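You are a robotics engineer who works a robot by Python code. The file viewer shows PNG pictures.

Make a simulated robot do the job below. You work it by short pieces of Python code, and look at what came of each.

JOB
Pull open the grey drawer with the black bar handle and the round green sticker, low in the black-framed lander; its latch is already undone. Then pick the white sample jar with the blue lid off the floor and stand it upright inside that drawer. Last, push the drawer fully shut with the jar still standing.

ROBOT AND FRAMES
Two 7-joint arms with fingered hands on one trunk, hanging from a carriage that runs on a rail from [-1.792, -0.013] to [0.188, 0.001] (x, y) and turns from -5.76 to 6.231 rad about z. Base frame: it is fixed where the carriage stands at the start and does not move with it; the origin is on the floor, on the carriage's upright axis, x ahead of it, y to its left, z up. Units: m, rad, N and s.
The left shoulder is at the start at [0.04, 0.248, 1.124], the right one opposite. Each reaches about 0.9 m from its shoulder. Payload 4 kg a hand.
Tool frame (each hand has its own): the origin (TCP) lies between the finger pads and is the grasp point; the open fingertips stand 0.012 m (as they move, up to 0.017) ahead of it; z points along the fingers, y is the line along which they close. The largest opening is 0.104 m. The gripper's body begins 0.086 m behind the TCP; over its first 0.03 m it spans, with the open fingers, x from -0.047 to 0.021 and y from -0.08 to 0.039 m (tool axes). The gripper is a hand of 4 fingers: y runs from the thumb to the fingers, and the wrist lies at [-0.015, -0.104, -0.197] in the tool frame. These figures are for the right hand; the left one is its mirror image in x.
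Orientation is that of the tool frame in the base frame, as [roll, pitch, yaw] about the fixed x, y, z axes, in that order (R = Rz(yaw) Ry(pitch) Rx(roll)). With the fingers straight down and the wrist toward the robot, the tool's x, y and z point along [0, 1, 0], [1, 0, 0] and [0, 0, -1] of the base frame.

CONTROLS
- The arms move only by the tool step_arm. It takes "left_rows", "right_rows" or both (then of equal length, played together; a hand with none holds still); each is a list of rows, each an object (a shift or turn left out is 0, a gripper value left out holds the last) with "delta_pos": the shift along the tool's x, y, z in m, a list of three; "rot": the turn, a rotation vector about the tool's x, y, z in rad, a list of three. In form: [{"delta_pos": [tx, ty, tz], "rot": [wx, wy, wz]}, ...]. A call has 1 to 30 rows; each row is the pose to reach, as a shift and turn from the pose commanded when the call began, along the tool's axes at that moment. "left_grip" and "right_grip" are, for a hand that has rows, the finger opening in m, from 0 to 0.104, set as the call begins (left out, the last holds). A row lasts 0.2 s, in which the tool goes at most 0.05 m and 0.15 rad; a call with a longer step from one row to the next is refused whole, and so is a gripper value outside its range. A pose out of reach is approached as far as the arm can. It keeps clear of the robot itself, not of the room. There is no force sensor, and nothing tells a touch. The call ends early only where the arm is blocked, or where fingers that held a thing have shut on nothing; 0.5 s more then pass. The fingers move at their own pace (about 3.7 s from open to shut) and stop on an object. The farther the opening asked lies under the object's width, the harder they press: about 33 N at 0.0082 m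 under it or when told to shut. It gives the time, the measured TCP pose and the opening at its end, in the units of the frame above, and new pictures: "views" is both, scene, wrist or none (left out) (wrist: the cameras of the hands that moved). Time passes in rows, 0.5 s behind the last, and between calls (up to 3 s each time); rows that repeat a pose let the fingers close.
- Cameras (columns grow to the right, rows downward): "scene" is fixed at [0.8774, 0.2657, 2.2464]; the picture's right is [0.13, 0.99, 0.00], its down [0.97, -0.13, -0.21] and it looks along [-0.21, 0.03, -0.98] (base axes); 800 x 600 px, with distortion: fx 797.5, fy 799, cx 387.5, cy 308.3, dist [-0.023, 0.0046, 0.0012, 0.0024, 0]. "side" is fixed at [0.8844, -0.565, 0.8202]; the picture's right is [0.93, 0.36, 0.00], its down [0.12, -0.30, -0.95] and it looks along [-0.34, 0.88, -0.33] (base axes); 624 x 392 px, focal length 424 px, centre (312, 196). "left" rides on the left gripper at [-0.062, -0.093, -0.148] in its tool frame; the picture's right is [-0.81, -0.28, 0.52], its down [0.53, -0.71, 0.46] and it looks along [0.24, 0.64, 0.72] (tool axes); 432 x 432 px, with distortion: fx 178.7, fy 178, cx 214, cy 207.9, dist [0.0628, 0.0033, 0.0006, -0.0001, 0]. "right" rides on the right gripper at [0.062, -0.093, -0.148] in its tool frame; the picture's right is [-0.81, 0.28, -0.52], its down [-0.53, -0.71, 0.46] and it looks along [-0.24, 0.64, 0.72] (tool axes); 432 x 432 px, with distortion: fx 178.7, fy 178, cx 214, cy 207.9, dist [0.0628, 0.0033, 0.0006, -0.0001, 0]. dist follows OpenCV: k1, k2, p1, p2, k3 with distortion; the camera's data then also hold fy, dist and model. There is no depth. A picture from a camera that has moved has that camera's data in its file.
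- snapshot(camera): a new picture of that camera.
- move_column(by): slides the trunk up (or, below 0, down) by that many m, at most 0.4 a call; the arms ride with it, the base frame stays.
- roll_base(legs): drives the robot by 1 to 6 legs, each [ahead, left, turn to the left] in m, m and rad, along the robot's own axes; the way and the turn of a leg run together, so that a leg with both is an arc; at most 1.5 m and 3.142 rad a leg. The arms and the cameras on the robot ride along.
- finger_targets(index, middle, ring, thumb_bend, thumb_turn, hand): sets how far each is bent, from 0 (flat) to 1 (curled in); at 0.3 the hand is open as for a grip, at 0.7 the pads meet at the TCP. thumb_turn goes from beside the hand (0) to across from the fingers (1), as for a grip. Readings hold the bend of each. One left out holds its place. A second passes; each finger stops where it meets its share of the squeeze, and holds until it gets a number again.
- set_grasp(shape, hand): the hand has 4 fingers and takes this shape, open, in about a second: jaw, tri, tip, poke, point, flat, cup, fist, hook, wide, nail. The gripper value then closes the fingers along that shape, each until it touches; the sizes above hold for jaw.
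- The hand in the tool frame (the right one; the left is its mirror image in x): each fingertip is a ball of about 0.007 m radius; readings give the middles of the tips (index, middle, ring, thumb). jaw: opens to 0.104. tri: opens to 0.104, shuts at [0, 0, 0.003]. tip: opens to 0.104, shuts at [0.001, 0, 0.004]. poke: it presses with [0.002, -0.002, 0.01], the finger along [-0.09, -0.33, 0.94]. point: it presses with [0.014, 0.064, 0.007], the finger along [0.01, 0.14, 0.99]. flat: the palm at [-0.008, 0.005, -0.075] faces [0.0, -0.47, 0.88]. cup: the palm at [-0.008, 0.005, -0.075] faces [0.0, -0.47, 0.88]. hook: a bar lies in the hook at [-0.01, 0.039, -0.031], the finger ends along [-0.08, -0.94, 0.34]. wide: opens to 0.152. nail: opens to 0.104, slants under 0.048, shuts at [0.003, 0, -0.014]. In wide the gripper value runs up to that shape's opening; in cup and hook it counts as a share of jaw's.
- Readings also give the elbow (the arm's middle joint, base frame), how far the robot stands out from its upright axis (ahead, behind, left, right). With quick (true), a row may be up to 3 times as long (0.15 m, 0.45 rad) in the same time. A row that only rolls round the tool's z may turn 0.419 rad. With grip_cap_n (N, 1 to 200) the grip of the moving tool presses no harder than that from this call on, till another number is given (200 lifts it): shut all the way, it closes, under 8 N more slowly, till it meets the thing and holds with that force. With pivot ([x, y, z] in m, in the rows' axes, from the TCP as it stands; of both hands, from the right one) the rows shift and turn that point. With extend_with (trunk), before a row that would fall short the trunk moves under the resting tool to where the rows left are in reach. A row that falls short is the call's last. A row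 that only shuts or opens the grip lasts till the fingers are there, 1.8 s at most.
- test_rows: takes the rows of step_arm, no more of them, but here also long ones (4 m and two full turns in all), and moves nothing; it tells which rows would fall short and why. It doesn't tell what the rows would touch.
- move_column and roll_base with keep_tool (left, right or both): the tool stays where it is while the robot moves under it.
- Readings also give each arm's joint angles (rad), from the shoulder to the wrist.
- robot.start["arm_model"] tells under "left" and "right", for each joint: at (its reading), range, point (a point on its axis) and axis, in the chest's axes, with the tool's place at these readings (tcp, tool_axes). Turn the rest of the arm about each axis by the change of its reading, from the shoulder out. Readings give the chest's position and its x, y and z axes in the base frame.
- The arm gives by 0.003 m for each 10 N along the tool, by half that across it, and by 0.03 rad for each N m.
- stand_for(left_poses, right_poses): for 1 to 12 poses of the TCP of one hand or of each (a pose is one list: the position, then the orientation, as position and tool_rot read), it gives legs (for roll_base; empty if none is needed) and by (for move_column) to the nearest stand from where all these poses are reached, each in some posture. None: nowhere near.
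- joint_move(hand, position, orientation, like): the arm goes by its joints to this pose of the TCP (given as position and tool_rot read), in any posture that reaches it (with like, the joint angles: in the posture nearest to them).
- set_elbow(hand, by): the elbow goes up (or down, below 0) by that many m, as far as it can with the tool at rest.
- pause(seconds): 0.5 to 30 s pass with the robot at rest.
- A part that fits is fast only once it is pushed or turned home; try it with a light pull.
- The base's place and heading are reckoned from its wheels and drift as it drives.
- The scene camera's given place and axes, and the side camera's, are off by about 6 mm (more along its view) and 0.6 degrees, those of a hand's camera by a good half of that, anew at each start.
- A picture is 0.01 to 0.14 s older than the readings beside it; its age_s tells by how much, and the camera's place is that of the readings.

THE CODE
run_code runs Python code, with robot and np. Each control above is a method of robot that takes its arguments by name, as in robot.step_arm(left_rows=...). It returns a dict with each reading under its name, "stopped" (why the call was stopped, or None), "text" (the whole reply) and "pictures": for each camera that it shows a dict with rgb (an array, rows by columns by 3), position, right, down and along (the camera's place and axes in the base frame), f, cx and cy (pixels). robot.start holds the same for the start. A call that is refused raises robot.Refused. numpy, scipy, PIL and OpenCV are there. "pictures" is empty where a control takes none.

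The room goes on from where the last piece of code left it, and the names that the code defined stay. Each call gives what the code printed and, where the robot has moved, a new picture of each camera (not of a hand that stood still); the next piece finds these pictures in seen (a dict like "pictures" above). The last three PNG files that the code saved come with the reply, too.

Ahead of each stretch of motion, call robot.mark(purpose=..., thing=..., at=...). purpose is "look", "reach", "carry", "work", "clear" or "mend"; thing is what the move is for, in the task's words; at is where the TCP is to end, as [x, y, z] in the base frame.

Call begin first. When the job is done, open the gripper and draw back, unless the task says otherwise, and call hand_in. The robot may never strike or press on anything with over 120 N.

Request:
begin()

```text
The code runs in /workdir/runs/start0.
t: 0.0
left_position: [0.2823, 0.3624, 0.731]
left_tool_rot: [3.141, -0.001, 1.571]
left_gripper_width: 0.1035
left_shape: jaw
left_bend: [0.3, 0.3, 0.3, 0.3, 0.97]
left_fingertips: [[-0.0066, 0.0582, 0.0022], [0.0106, 0.0588, 0.0039], [0.0277, 0.0598, 0.0005], [-0.0002, -0.059, 0.0018]]
left_joint angles: [-1.136, 0.787, 0.476, 2.501, 0.445, -0.826, 0.534]
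left_elbow: [-0.146, 0.4862, 1.0049]
right_position: [0.4549, 0.0691, 0.7592]
right_tool_rot: [-3.141, -0.001, 1.571]
right_gripper_width: 0.104
right_shape: jaw
right_bend: [0.3, 0.3, 0.3, 0.3, 0.97]
right_fingertips: [[0.0066, 0.0574, 0.0035], [-0.0106, 0.0594, 0.0045], [-0.0281, 0.0585, 0.0004], [-0.0001, -0.059, 0.0014]]
right_joint angles: [0.22, -0.129, -0.794, 1.817, -0.386, -1.592, 0.714]
right_elbow: [0.1309, -0.1835, 0.8182]
trunk travel left (down, up): [-0.246, 0.517]
robot x, y, heading: [0.0015, 0.0023, -0.006]
stands out: [0.53, 0.224, 0.569, 0.311]
chest position: [-0.0004, 0.0004, 1.1243]
chest axes: [[1.0, 0.0, 0.0], [0.0, 1.0, 0.0], [0.0, 0.0, 1.0]]
at 0 s; pictures: scene, right, left, side
```

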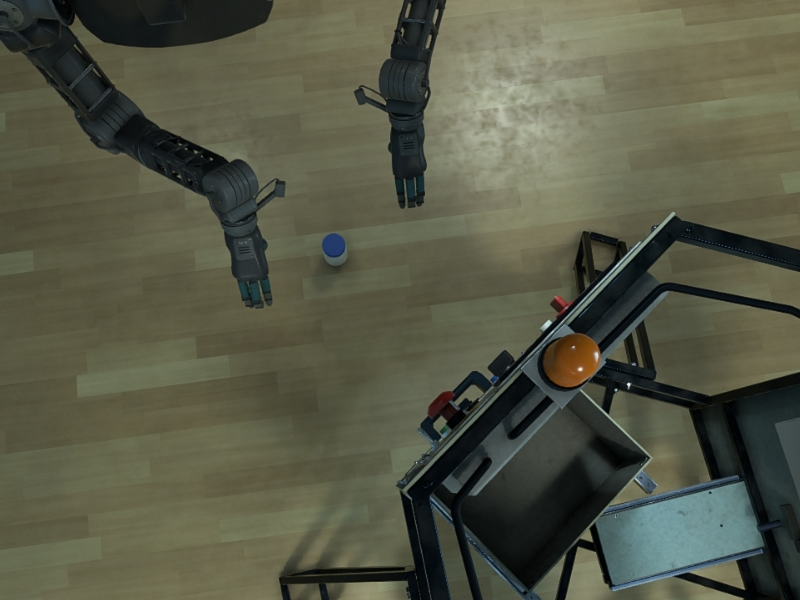

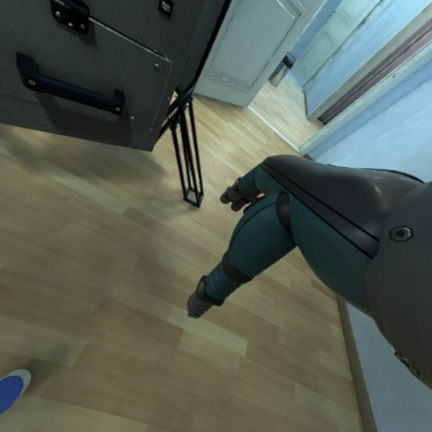

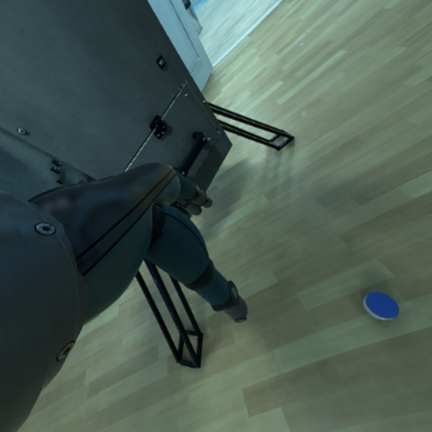

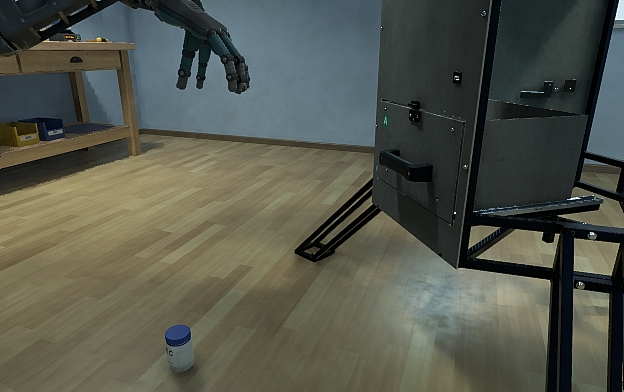

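```python
import numpy as np, cv2, json
from PIL import Image
S=robot.start
print(S.keys())
for k,p in S['pictures'].items():
    print(k,{a:(b if a!='rgb' else b.shape) for a,b in p.items()})
    Image.fromarray(p['rgb']).save(f's0_{k}.png')
print(json.dumps(S['arm_model'],default=lambda o:np.asarray(o).tolist()))
def crop(rgb,box,scale,name,gain=1.0,gamma=1.0):
    x0,y0,x1,y1=box
    im=rgb[y0:y1,x0:x1].astype(np.float32)/255
    im=np.clip((im*gain),0,1)**gamma
    im=cv2.resize((im*255).astype(np.uint8),None,fx=scale,fy=scale,interpolation=cv2.INTER_CUBIC)
    Image.fromarray(im).save(name)
crop(S['pictures']['side']['rgb'],(350,70,624,290),4,'a.png',1.3,0.6)
crop(S['pictures']['scene']['rgb'],(380,280,700,600),3,'b.png',1.2,0.7)
crop(S['pictures']['right']['rgb'],(0,0,220,220),4,'c.png',1.3,0.6)
```

```text
dict_keys(['stopped', 'text', 't', 'left_position', 'left_tool_rot', 'left_gripper_width', 'left_shape', 'left_bend', 'left_fingertips', 'left_joint angles', 'left_elbow', 'right_position', 'right_tool_rot', 'right_gripper_width', 'right_shape', 'right_bend', 'right_fingertips', 'right_joint angles', 'right_elbow', 'trunk travel left (down, up)', 'robot x, y, heading', 'stands out', 'chest position', 'chest axes', 'pictures', 'arm_model'])
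scene {'position': array([0.8774, 0.2657, 2.2464]), 'right': array([0.1287, 0.9917, 0.    ]), 'down': array([ 0.9685, -0.1256, -0.2148]), 'along': array([-0.2131,  0.0276, -0.9766]), 'f': 797.5, 'cx': 387.5, 'cy': 308.3, 'fy': 799.0, 'dist': array([-0.023 ,  0.0046,  0.0012,  0.0024,  0.    ]), 'model': 'radial', 'age_s': 0.027, 'rgb': (600, 800, 3)}
right {'position': array([0.3613, 0.1319, 0.9059]), 'right': array([ 0.2761, -0.8105,  0.5165]), 'down': array([-0.7138, -0.5329, -0.4545]), 'along': array([ 0.6436, -0.2432, -0.7257]), 'f': 178.7, 'cx': 214.0, 'cy': 207.9, 'fy': 178.0, 'dist': array([ 0.0628,  0.0033,  0.0006, -0.0001,  0.    ]), 'model': 'radial', 'age_s': 0.034, 'rgb': (432, 432, 3)}
left {'position': array([0.1916, 0.3011, 0.8802]), 'right': array([-0.2749, -0.8105, -0.5173]), 'down': array([-0.7129,  0.5328, -0.456 ]), 'along': array([ 0.6452,  0.2434, -0.7242]), 'f': 178.7, 'cx': 214.0, 'cy': 207.9, 'fy': 178.0, 'dist': array([ 0.0628,  0.0033,  0.0006, -0.0001,  0.    ]), 'model': 'radial', 'age_s': 0.045, 'rgb': (432, 432, 3)}
side {'position': array([ 0.8844, -0.565 ,  0.8202]), 'right': array([0.9311, 0.3646, 0.    ]), 'down': array([ 0.1189, -0.3036, -0.9453]), 'along': array([-0.3447,  0.8803, -0.3261]), 'f': 423.9, 'cx': 312.0, 'cy': 196.0, 'age_s': 0.033, 'rgb': (392, 624, 3)}
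{"left": {"at": [-1.13551, 0.78645, 0.4763, 2.50175, 0.44576, -0.82606, 0.53407], "range": [[-1.15192, 2.96706], [-0.40143, 2.56563], [-2.56563, 2.56563], [0.03491, 2.51327], [-2.86234, 2.86234], [-2.00713, 2.00713], [-3.00197, 3.00197]], "point": [[0.04, 0.1765, 0.0], [0.04, 0.2483, 0.0], [-0.0224, 0.3172, -0.029], [-0.1473, 0.4879, -0.1172], [-0.0398, 0.4668, -0.1572], [0.1785, 0.3773, -0.1956], [0.2116, 0.3773, -0.2395]], "axis": [[0.0, -1.0, 0.0], [0.4216, 0.0, -0.9068], [0.6406, -0.7078, 0.2979], [-0.377, -0.6278, -0.681], [-0.9133, 0.3744, 0.1604], [-0.4067, -0.8607, -0.3063], [-0.6018, 0.0001, 0.7986]], "slides": [false, false, false, false, false, false, false], "tcp": [0.2829, 0.3622, -0.3928], "tool_axes": [[0.0001, 1.0, -0.0001], [1.0, -0.0001, 0.0], [0.0, -0.0001, -1.0]]}, "right": {"at": [0.22061, -0.12915, -0.79482, 1.81759, -0.38589, -1.59244, 0.71384], "range": [[-1.15192, 2.96706], [-0.40143, 2.56563], [-2.56563, 2.56563], [0.03491, 2.51327], [-2.86234, 2.86234], [-2.00713, 2.00713], [-3.00197, 3.00197]], "point": [[0.04, -0.1765, 0.0], [0.04, -0.2483, 0.0], [0.0611, -0.2357, -0.0942], [0.1308, -0.1847, -0.3065], [0.2086, -0.1019, -0.2804], [0.3497, 0.0546, -0.1676], [0.3828, 0.0547, -0.2116]], "axis": [[0.0, -1.0, 0.0], [-0.9758, 0.0, -0.2188], [0.217, 0.1288, -0.9676], [0.7162, -0.6946, 0.0682], [0.5903, 0.6549, 0.4719], [0.5233, -0.7556, 0.394], [0.6017, 0.0002, -0.7988]], "slides": [false, false, false, false, false, false, false], "tcp": [0.4541, 0.0697, -0.3649], "tool_axes": [[-0.0004, 1.0, -0.0001], [1.0, 0.0004, -0.0002], [-0.0002, -0.0001, -1.0]]}}
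at 0 s; pictures: a.png, b.png, c.png
```

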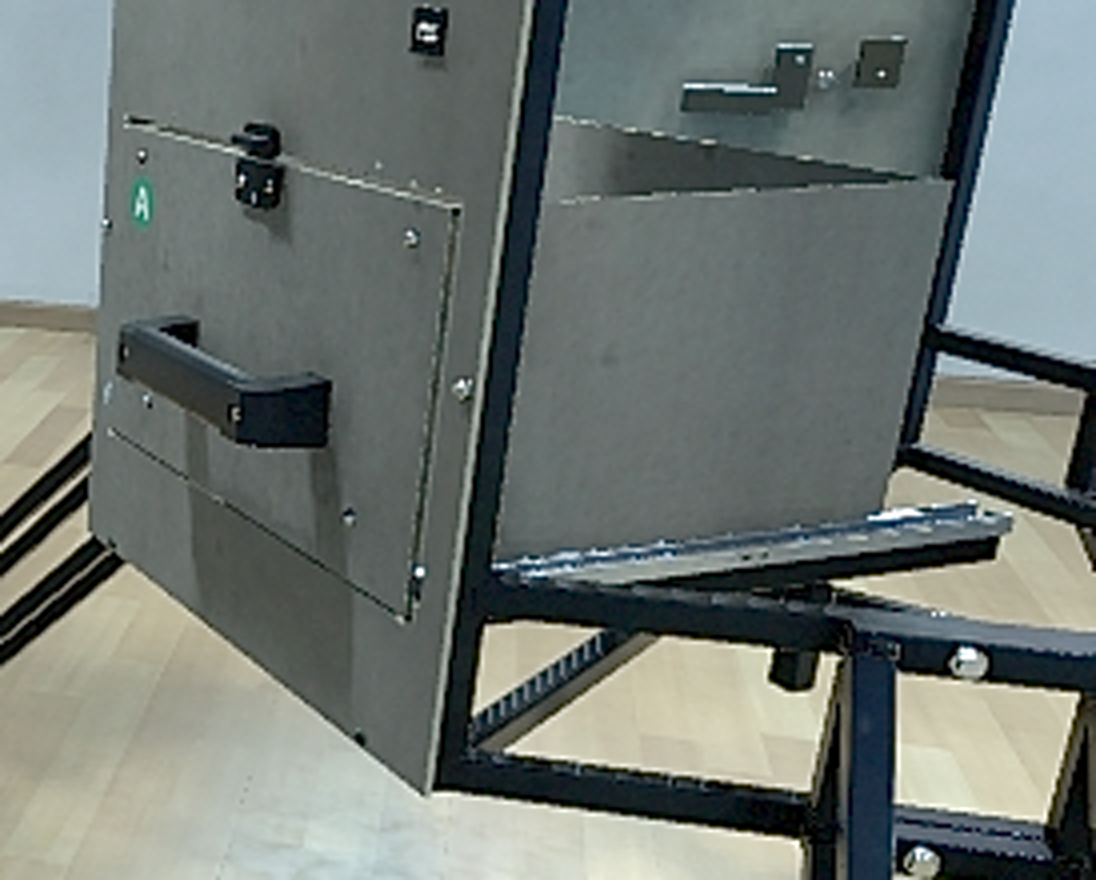

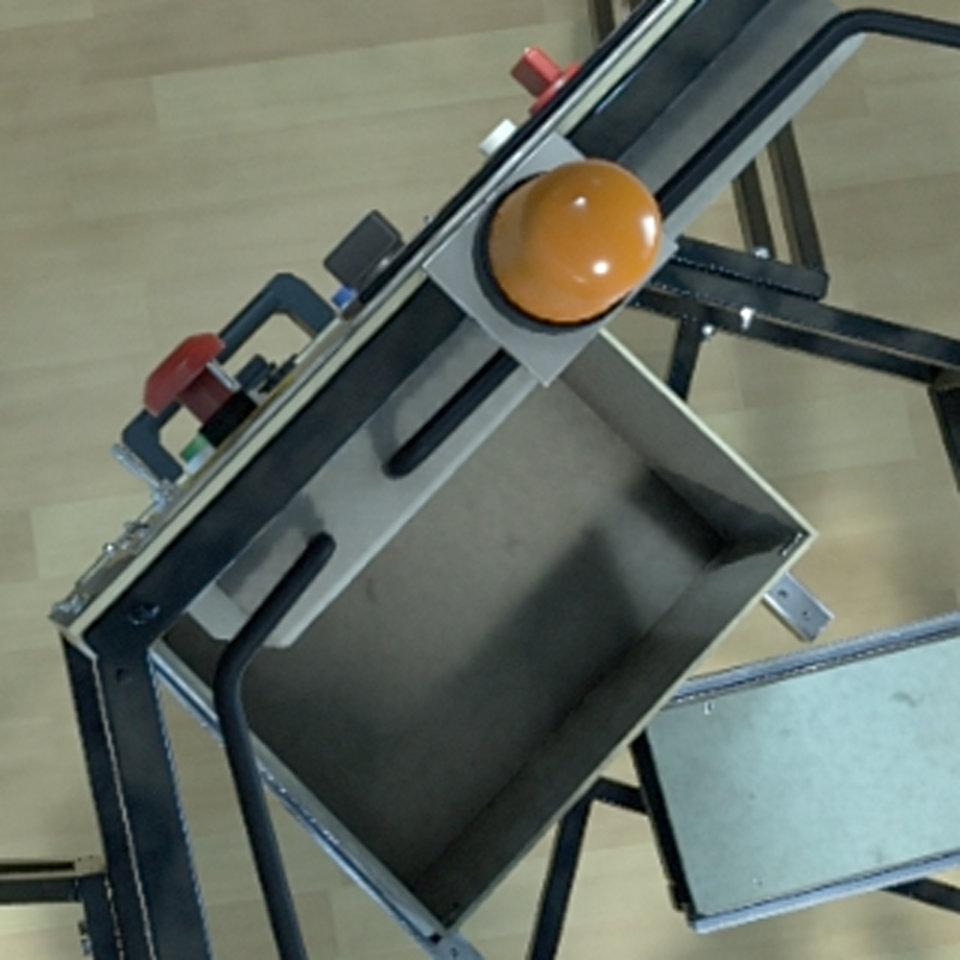

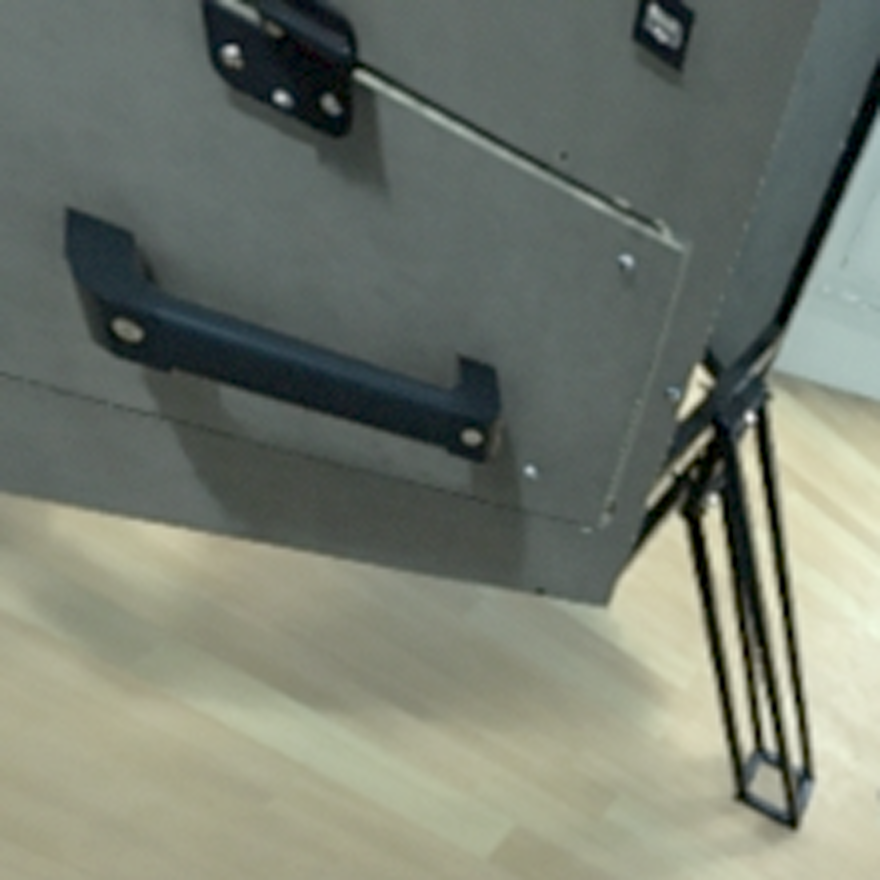

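```python
from scipy.spatial.transform import Rotation as Rot
P0=S['pictures']
def Kd(p):
    K=np.array([[p['f'],0,p['cx']],[0,p.get('fy',p['f']),p['cy']],[0,0,1.]])
    d=np.array(p.get('dist',np.zeros(5)),float)
    return K,d
def Rc(p):
    return np.array([p['right'],p['down'],p['along']],float).T
def ray(p,u,v):
    K,d=Kd(p)
    x=cv2.undistortPointsIter(np.array([[[u,v]]],float),K,d,None,None,(3,100,1e-9))[0,0]
    r=Rc(p)@np.array([x[0],x[1],1.]);return np.array(p['position'],float),r/np.linalg.norm(r)
def proj(p,X):
    K,d=Kd(p)
    X=np.atleast_2d(np.array(X,float))
    c=(X-p['position'])@Rc(p)
    uv,_=cv2.projectPoints(c,np.zeros(3),np.zeros(3),K,d)
    uv=uv[:,0]; uv[c[:,2]<=0.005]=np.nan
    return uv
def tri(obs):
    A=np.zeros((3,3));b=np.zeros(3);rs=[]
    for p,u,v in obs:
        o,r=ray(p,u,v);M=np.eye(3)-np.outer(r,r);A+=M;b+=M@o;rs.append((o,M))
    X=np.linalg.solve(A,b)
    return X,[round(float(np.linalg.norm(M@(X-o))),4) for o,M in rs]
def onz(p,u,v,z):
    o,r=ray(p,u,v);return o+r*(z-o[2])/r[2]
def onplane(p,u,v,P,n):
    o,r=ray(p,u,v);return o+r*((P-o)@n)/(r@n)
def cropg(rgb,box,scale,name,gain=1.0,gamma=1.0,step=10,pts=None):
    x0,y0,x1,y1=box
    im=rgb[y0:y1,x0:x1].astype(np.float32)/255
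    im=np.clip((im*gain),0,1)**gamma
    im=cv2.resize((im*255).astype(np.uint8),None,fx=scale,fy=scale,interpolation=cv2.INTER_CUBIC)
    im=np.ascontiguousarray(im)
    if step:
      for x in range((x0//step+1)*step,x1,step):
        X=int((x-x0+0.5)*scale);cv2.line(im,(X,0),(X,8),(255,255,0),1);cv2.putText(im,str(x),(X-12,20),0,0.4,(255,255,0),1)
      for y in range((y0//step+1)*step,y1,step):
        Y=int((y-y0+0.5)*scale);cv2.line(im,(0,Y),(8,Y),(255,255,0),1);cv2.putText(im,str(y),(10,Y+4),0,0.4,(255,255,0),1)
    if pts is not None:
        for u,v in pts:
            if np.isfinite(u) and abs(u)<5000 and abs(v)<5000: cv2.circle(im,(int((u-x0+0.5)*scale),int((v-y0+0.5)*scale)),2,(255,0,0),-1)
    Image.fromarray(im).save(name)
np.set_printoptions(precision=4,suppress=True)
cropg(P0['side']['rgb'],(365,135,455,195),12,'a.png',1.5,0.6)
cropg(P0['scene']['rgb'],(405,355,510,455),9,'b.png',1.3,0.7)
cropg(P0['left']['rgb'],(130,70,250,190),8,'c.png',1.5,0.6)
```

```text
at 0 s; pictures: a.png, b.png, c.png
```

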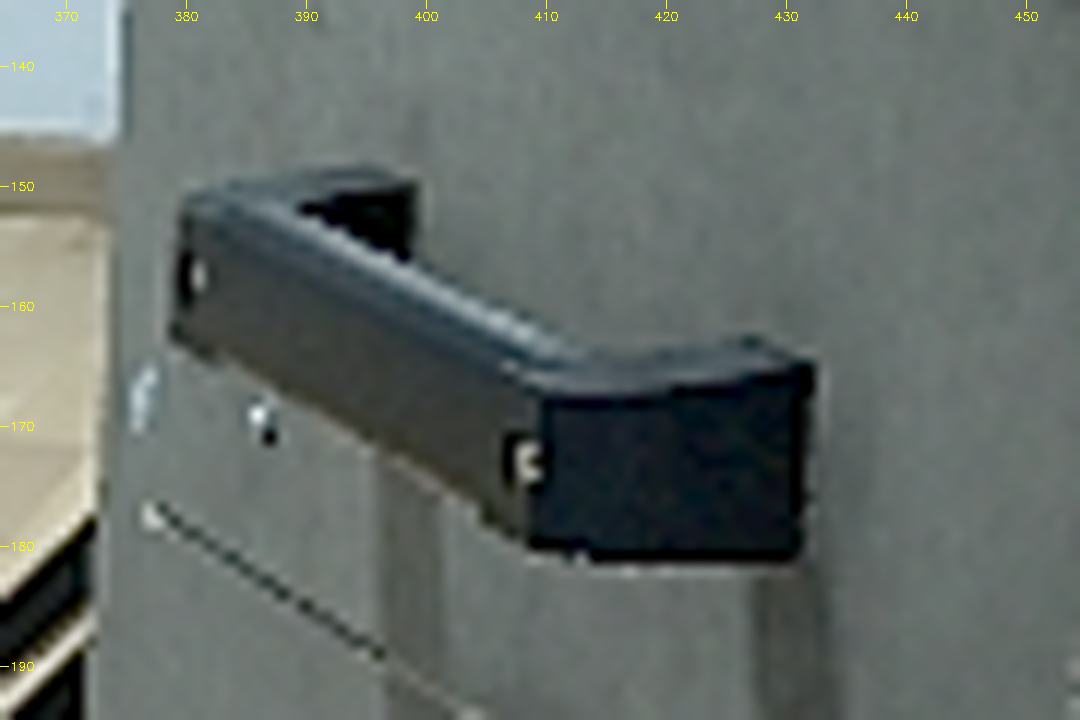

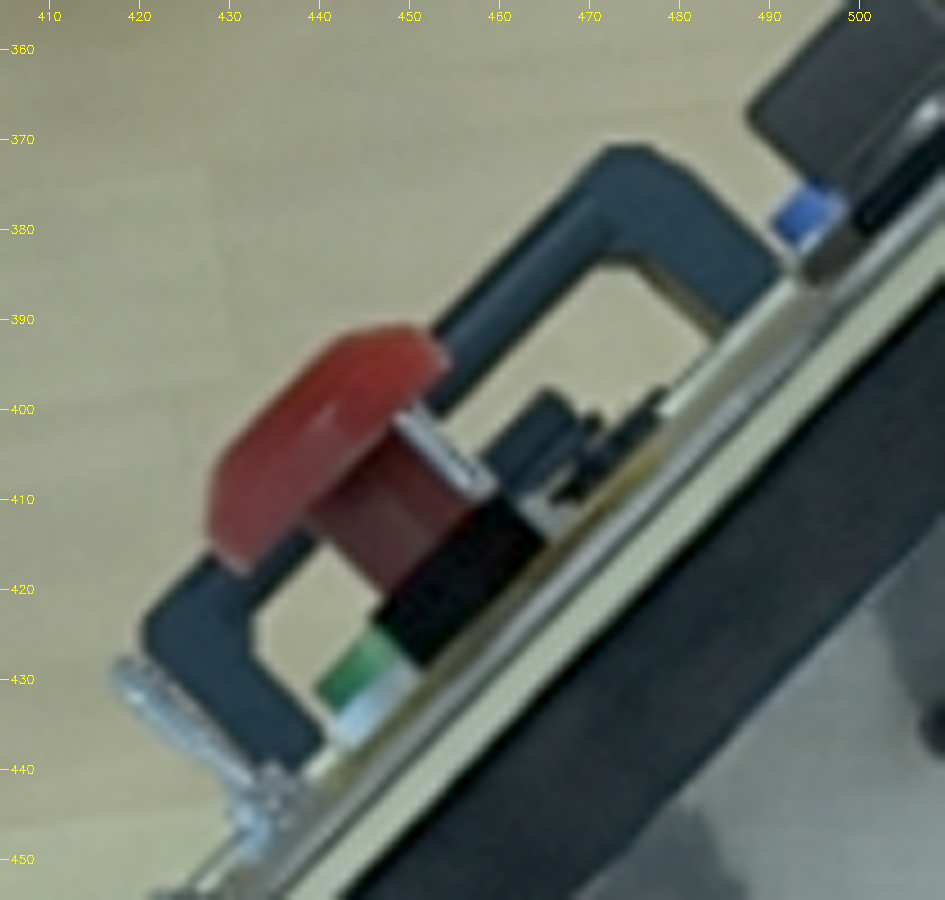

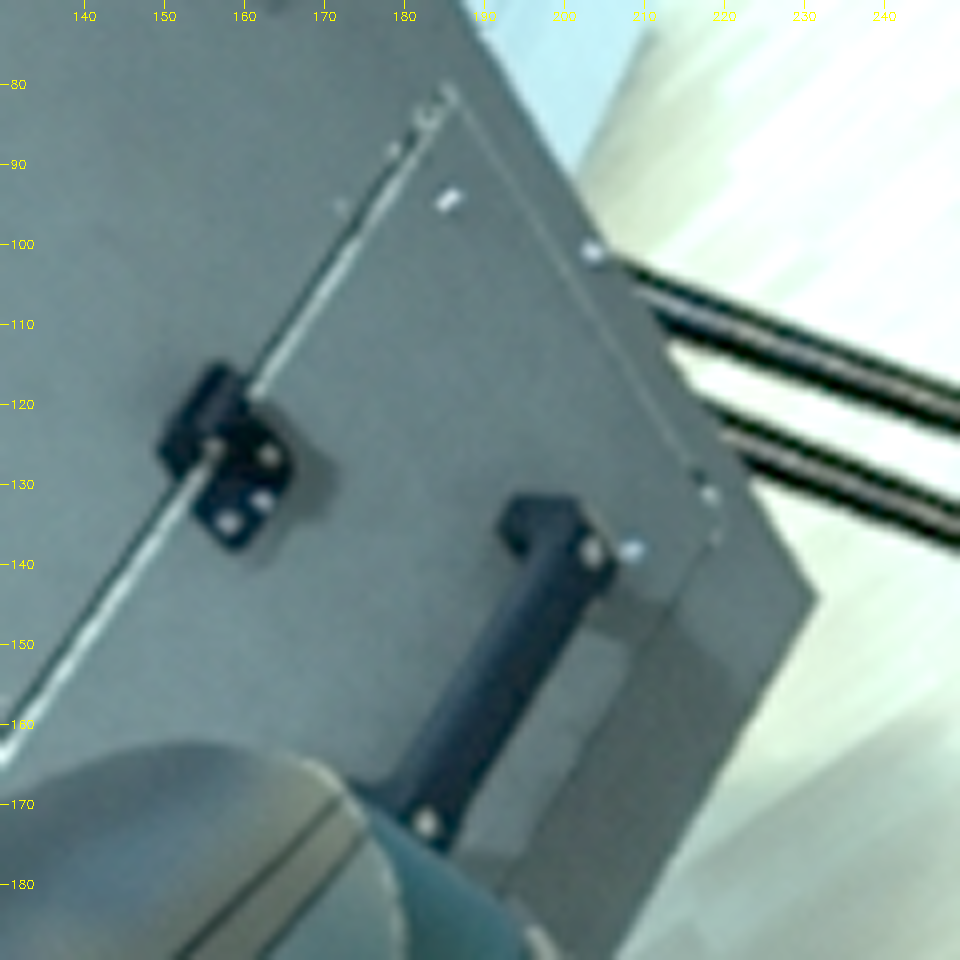

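```python
cropg(P0['side']['rgb'],(145,312,215,382),12,'a.png',1.3,0.7)
cropg(P0['scene']['rgb'],(305,220,365,280),14,'b.png',1.3,0.7)
cropg(P0['left']['rgb'],(350,275,410,335),14,'c.png',1.3,0.7)
```

```text
at 0 s; pictures: a.png, b.png, c.png
```

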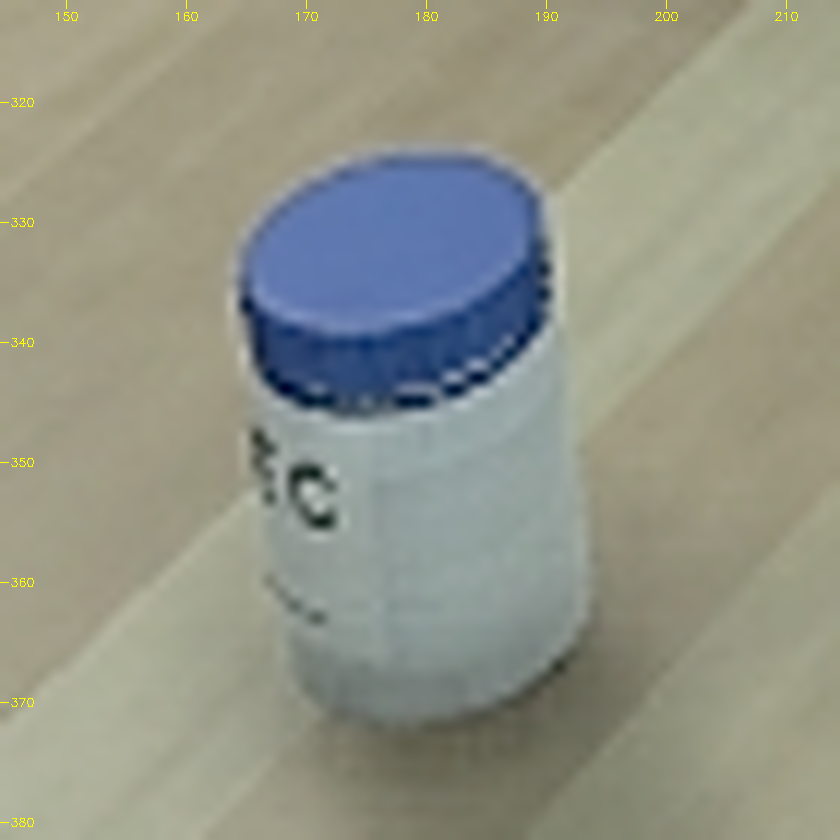

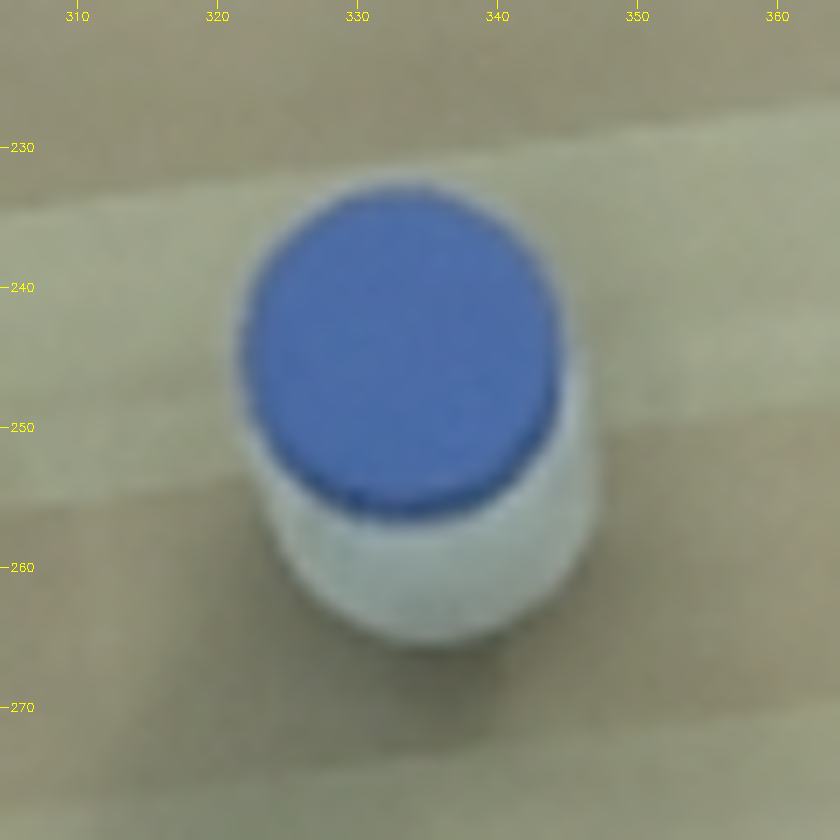

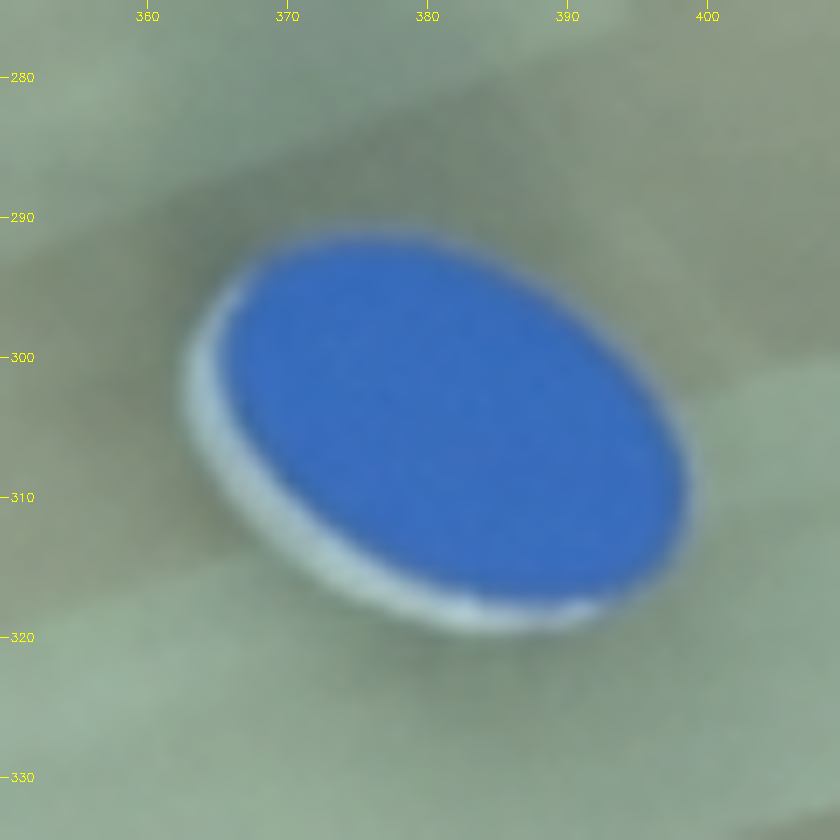

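```python
sc,sd,lf,rt=P0['scene'],P0['side'],P0['left'],P0['right']
def c4(x,y,x0=0,y0=0,s=4): return (x/s-0.5+x0,y/s-0.5+y0)
feat={
 'jarlid':[(sc,333.2,244),(sd,177.2,331.7),(lf,381.7,304.3)],
 'screwL':[(sd,380.6,157.4),(lf,182.8,172.4),(rt,*c4(127,328))],
 'screwR':[(sd,408.3,172.9),(lf,203.5,138.4),(rt,*c4(472,436))],
 'dTR':[(sd,*c4(459,207,350,70)),(lf,186,81),(rt,*c4(688,246))],
 'dBR':[(sd,*c4(406,620,350,70)),(lf,219,136.7),(rt,*c4(600,528))],
 'sTR':[(sd,*c4(411,237,350,70)),(lf,185.6,94.4),(rt,*c4(626,262))],
 'sBR':[(sd,*c4(349,517,350,70)),(lf,208.5,138.2),(rt,*c4(531,470))],
 'panelBR':[(sd,*c4(428,795,350,70)),(lf,231.8,144.3),(rt,*c4(608,605))],
 'latchb':[(sd,*c4(254,198,350,70)),(lf,162.3,132),(rt,*c4(282,97))],
}
X={}
for k,o in feat.items():
    X[k],e=tri(o);print(k,X[k],e)
    for i in range(3):
        print('     ',tri([o[j] for j in range(3) if j!=i]))
d=X['screwL']-X['screwR'];print(d,np.linalg.norm(d),np.degrees(np.arctan2(d[1],d[0])))
zt=X['screwL'][2]+0.014
for uv in [(471.5,371),(420.5,423.5),(474,384),(433,424),(491,385),(440.5,437.5),(453,390.5),(454.5,400.5)]:
    print(uv,onz(sc,*uv,zt))
```

```text
jarlid [0.2095 0.1933 0.1104] [0.0058, 0.0075, 0.0055]
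      (array([0.2106, 0.1892, 0.1125]), [0.0056, 0.0056])
      (array([0.2151, 0.1976, 0.1302]), [0.0023, 0.0023])
      (array([0.2029, 0.1964, 0.1036]), [0.005, 0.005])
screwL [0.6713 0.4561 0.5679] [0.0033, 0.0049, 0.0057]
      (array([0.6896, 0.4668, 0.5545]), [0.0012, 0.0012])
      (array([0.671 , 0.4481, 0.5704]), [0.002, 0.002])
      (array([0.6683, 0.4598, 0.5675]), [0.0019, 0.0019])
screwR [0.7576 0.3469 0.5666] [0.0036, 0.0053, 0.0053]
      (array([0.7795, 0.3531, 0.5536]), [0.0019, 0.0019])
      (array([0.7565, 0.3404, 0.5683]), [0.0021, 0.0021])
      (array([0.7551, 0.3511, 0.566 ]), [0.0027, 0.0027])
dTR [0.8611 0.2954 0.6927] [0.0024, 0.0046, 0.005]
      (array([0.8891, 0.2996, 0.684 ]), [0.001, 0.001])
      (array([0.8599, 0.2899, 0.6937]), [0.0016, 0.0016])
      (array([0.8594, 0.2998, 0.6919]), [0.0013, 0.0013])
dBR [0.8602 0.2997 0.4771] [0.0036, 0.0087, 0.0096]
      (array([0.9127, 0.3076, 0.4411]), [0.002, 0.002])
      (array([0.8582, 0.2892, 0.4823]), [0.0022, 0.0022])
      (array([0.8573, 0.3076, 0.4747]), [0.0017, 0.0017])
sTR [0.8396 0.3179 0.673 ] [0.0021, 0.0048, 0.0048]
      (array([0.864 , 0.3227, 0.6641]), [0.0019, 0.0019])
      (array([0.8383, 0.3123, 0.6737]), [0.0009, 0.0009])
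      (array([0.8379, 0.3223, 0.6727]), [0.0015, 0.0015])
sBR [0.8231 0.3382 0.5181] [0.0035, 0.0047, 0.0045]
      (array([0.8436, 0.3432, 0.5059]), [0.0018, 0.0018])
      (array([0.8219, 0.3328, 0.5195]), [0.0021, 0.0021])
      (array([0.8214, 0.3418, 0.5172]), [0.0029, 0.0029])
panelBR [0.8811 0.2751 0.3929] [0.0035, 0.0059, 0.0054]
      (array([0.9084, 0.2783, 0.3722]), [0.0028, 0.0028])
      (array([0.8793, 0.2688, 0.3954]), [0.0018, 0.0018])
      (array([0.8799, 0.2796, 0.3914]), [0.0033, 0.0033])
latchb [0.7457 0.4327 0.6708] [0.0026, 0.0041, 0.0045]
      (array([0.763 , 0.4406, 0.6636]), [0.0012, 0.0012])
      (array([0.7449, 0.4266, 0.6718]), [0.0014, 0.0014])
      (array([0.7435, 0.4361, 0.6706]), [0.0016, 0.0016])
[-0.0863  0.1092  0.0012] 0.13919945041200324 128.2973500553098
(471.5, 371) [0.6703 0.4703 0.5819]
(420.5, 423.5) [0.7648 0.3491 0.5819]
(474, 384) [0.698  0.4714 0.5819]
(433, 424) [0.7691 0.3746 0.5819]
(491, 385) [0.7047 0.5063 0.5819]
(440.5, 437.5) [0.7984 0.3861 0.5819]
(453, 390.5) [0.7058 0.4258 0.5819]
(454.5, 400.5) [0.7268 0.4259 0.5819]
at 0 s; pictures: none, as the robot has not moved
```

```python
def RT(r,h): return Rot.from_euler('xyz',r[h+'_tool_rot']).as_matrix(),np.array(r[h+'_position'],float)
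def tips(r,h):
    R,p=RT(r,h);return np.array(r[h+'_fingertips'])@R.T+p
T=np.vstack([tips(S,'left'),tips(S,'right')])
print(proj(sd,T),proj(sc,T),proj(lf,T[:4]),proj(rt,T[4:]))
cropg(sd['rgb'],(160,20,270,105),10,'a.png',1.5,0.6,pts=proj(sd,T))
cropg(sc['rgb'],(215,240,295,320),10,'b.png',1.5,0.6,pts=proj(sc,T))
cropg(sc['rgb'],(370,145,450,225),10,'c.png',1.5,0.6,pts=proj(sc,T))
```

```text
[[241.6047  89.6592]
 [245.4237  89.7908]
 [249.1513  87.8266]
 [202.4512  87.8139]
 [244.9317  90.3611]
 [240.766   91.9162]
 [234.56    90.2449]
 [185.0325  87.2426]] [[397.6341 205.7777]
 [406.154  205.2931]
 [414.7135 204.1344]
 [393.218  151.228 ]
 [264.8782 303.3461]
 [256.1557 305.6046]
 [246.6858 305.8398]
 [255.6189 245.6506]] [[208.3088 201.4177]
 [197.9258 209.1138]
 [185.5407 214.4759]
 [239.0836 306.9066]] [[221.8327 200.1577]
 [232.668  206.8267]
 [245.3039 213.2089]
 [193.9877 303.1412]]
at 0 s; pictures: a.png, b.png, c.png
```

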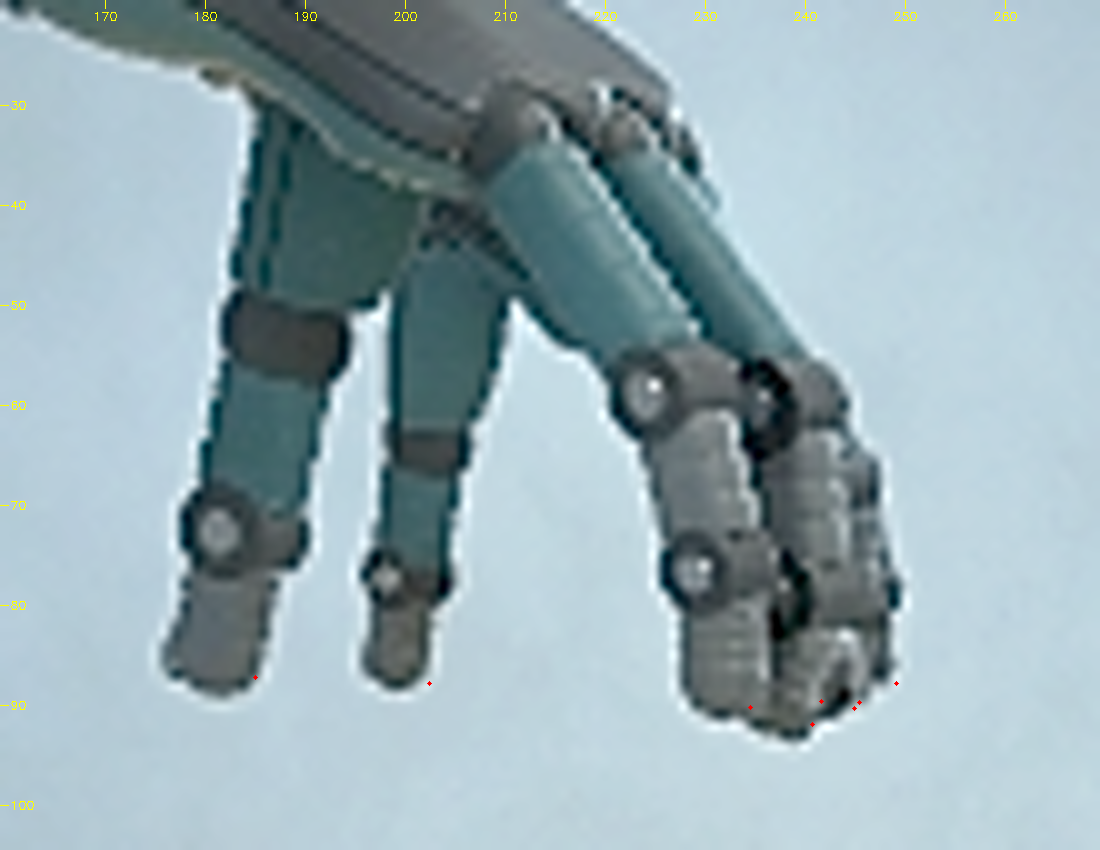

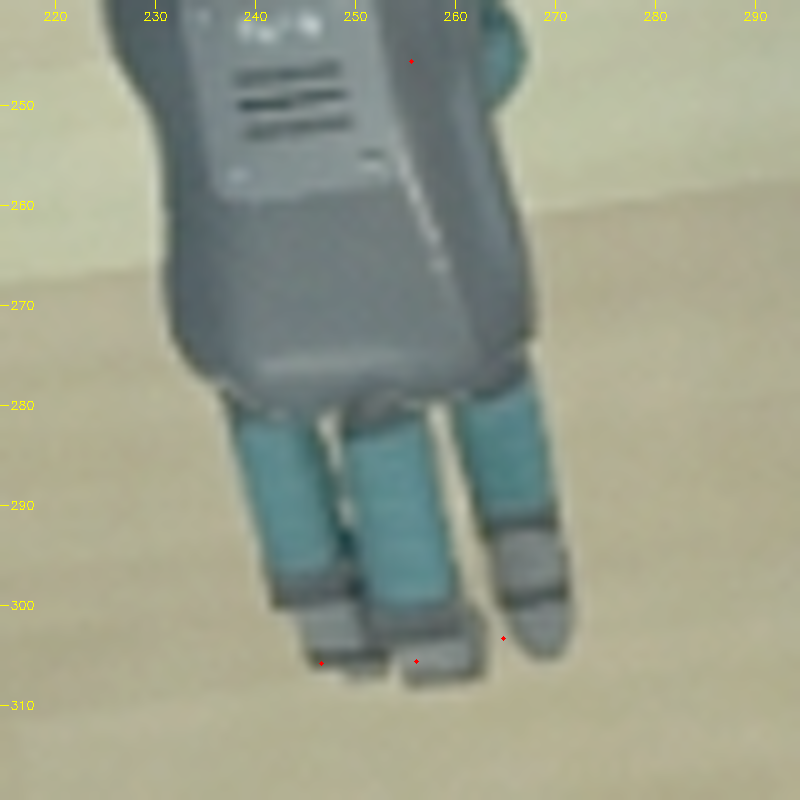

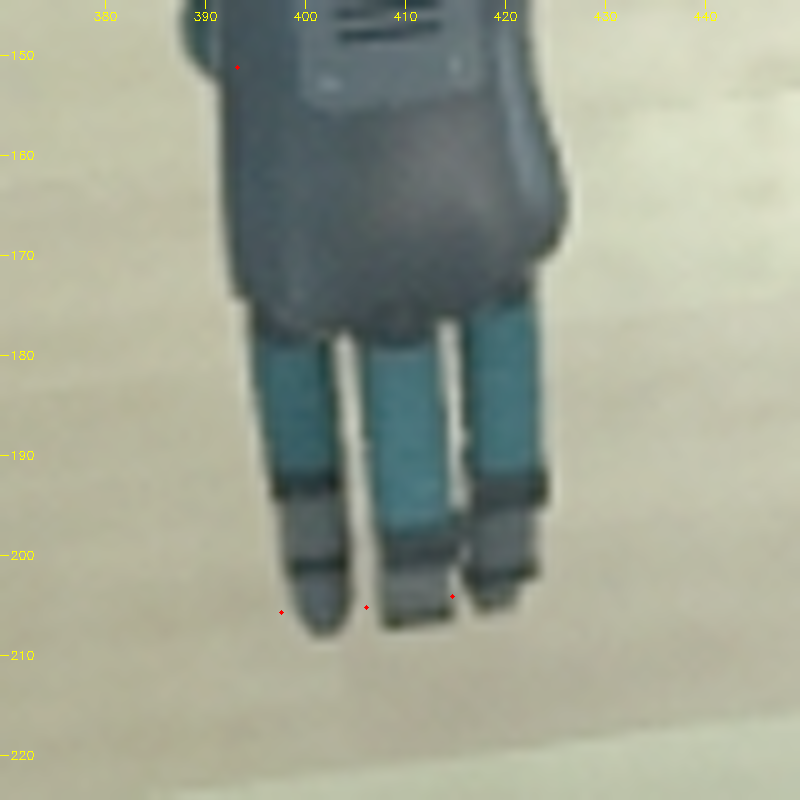

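```python
cropg(rt['rgb'],(160,140,330,330),5,'a.png',1.5,0.6,pts=proj(rt,T[4:]))
cropg(lf['rgb'],(130,140,310,380),4,'b.png',1.5,0.6,pts=proj(lf,T[:4]))
cropg(sd['rgb'],(0,0,624,392),2,'c.png',1.5,0.6,step=50)
```

```text
at 0 s; pictures: a.png, b.png, c.png
```

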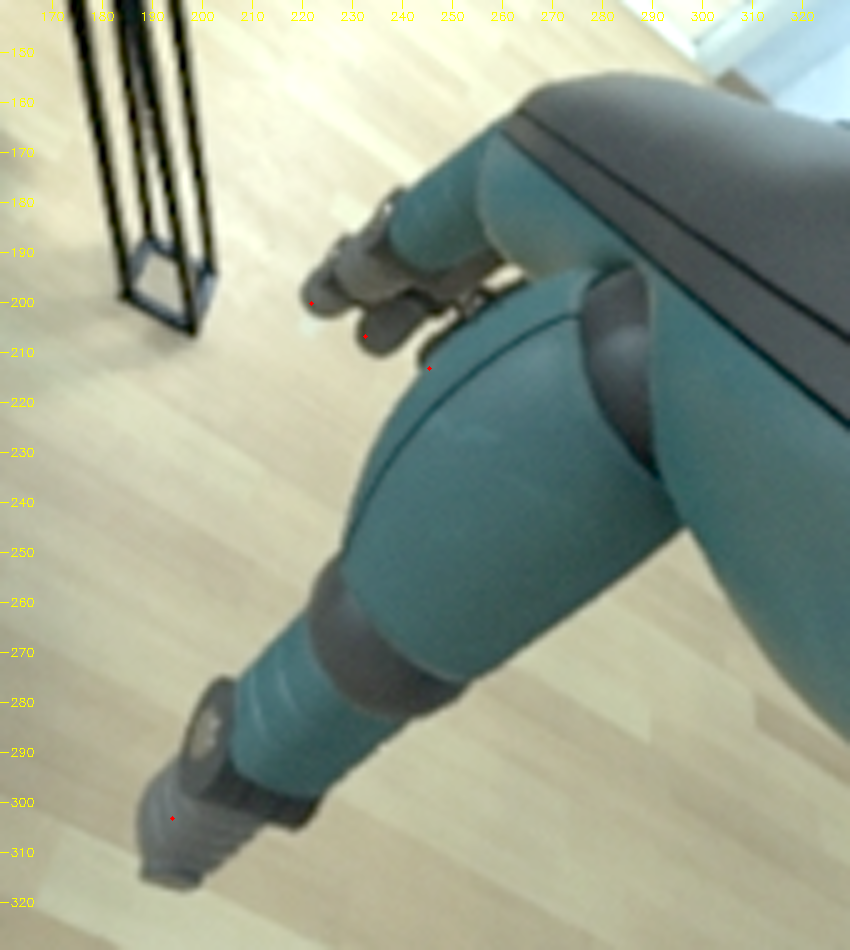

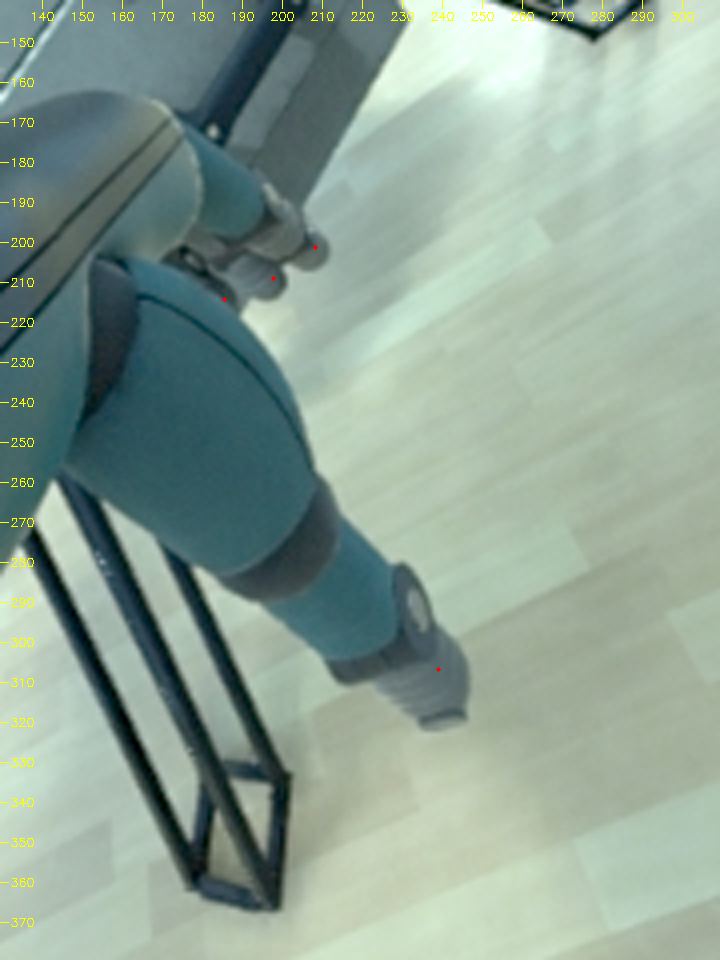

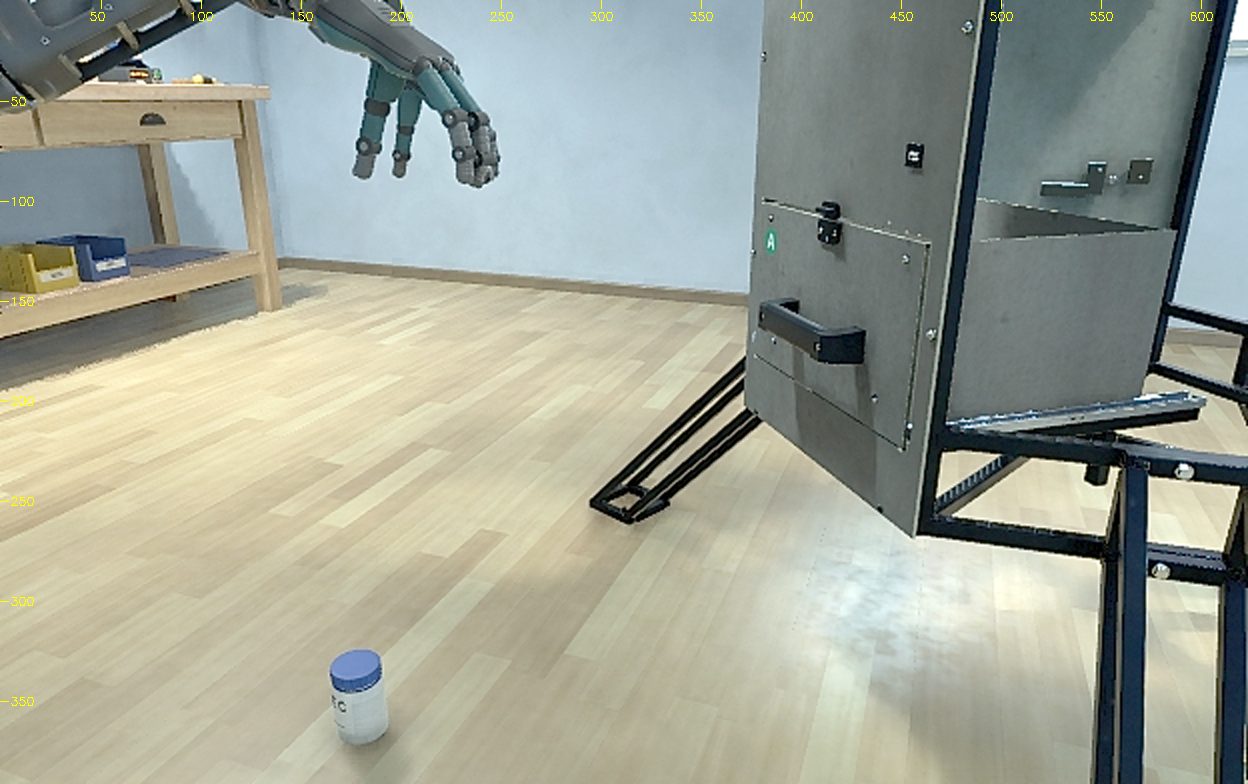

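```python
cropg(sd['rgb'],(285,225,345,270),14,'a.png',1.8,0.5)
cropg(sc['rgb'],(560,215,650,295),10,'b.png',1.8,0.5)
cropg(sd['rgb'],(470,85,624,230),7,'c.png',1.5,0.6)
```

```text
at 0 s; pictures: a.png, b.png, c.png
```

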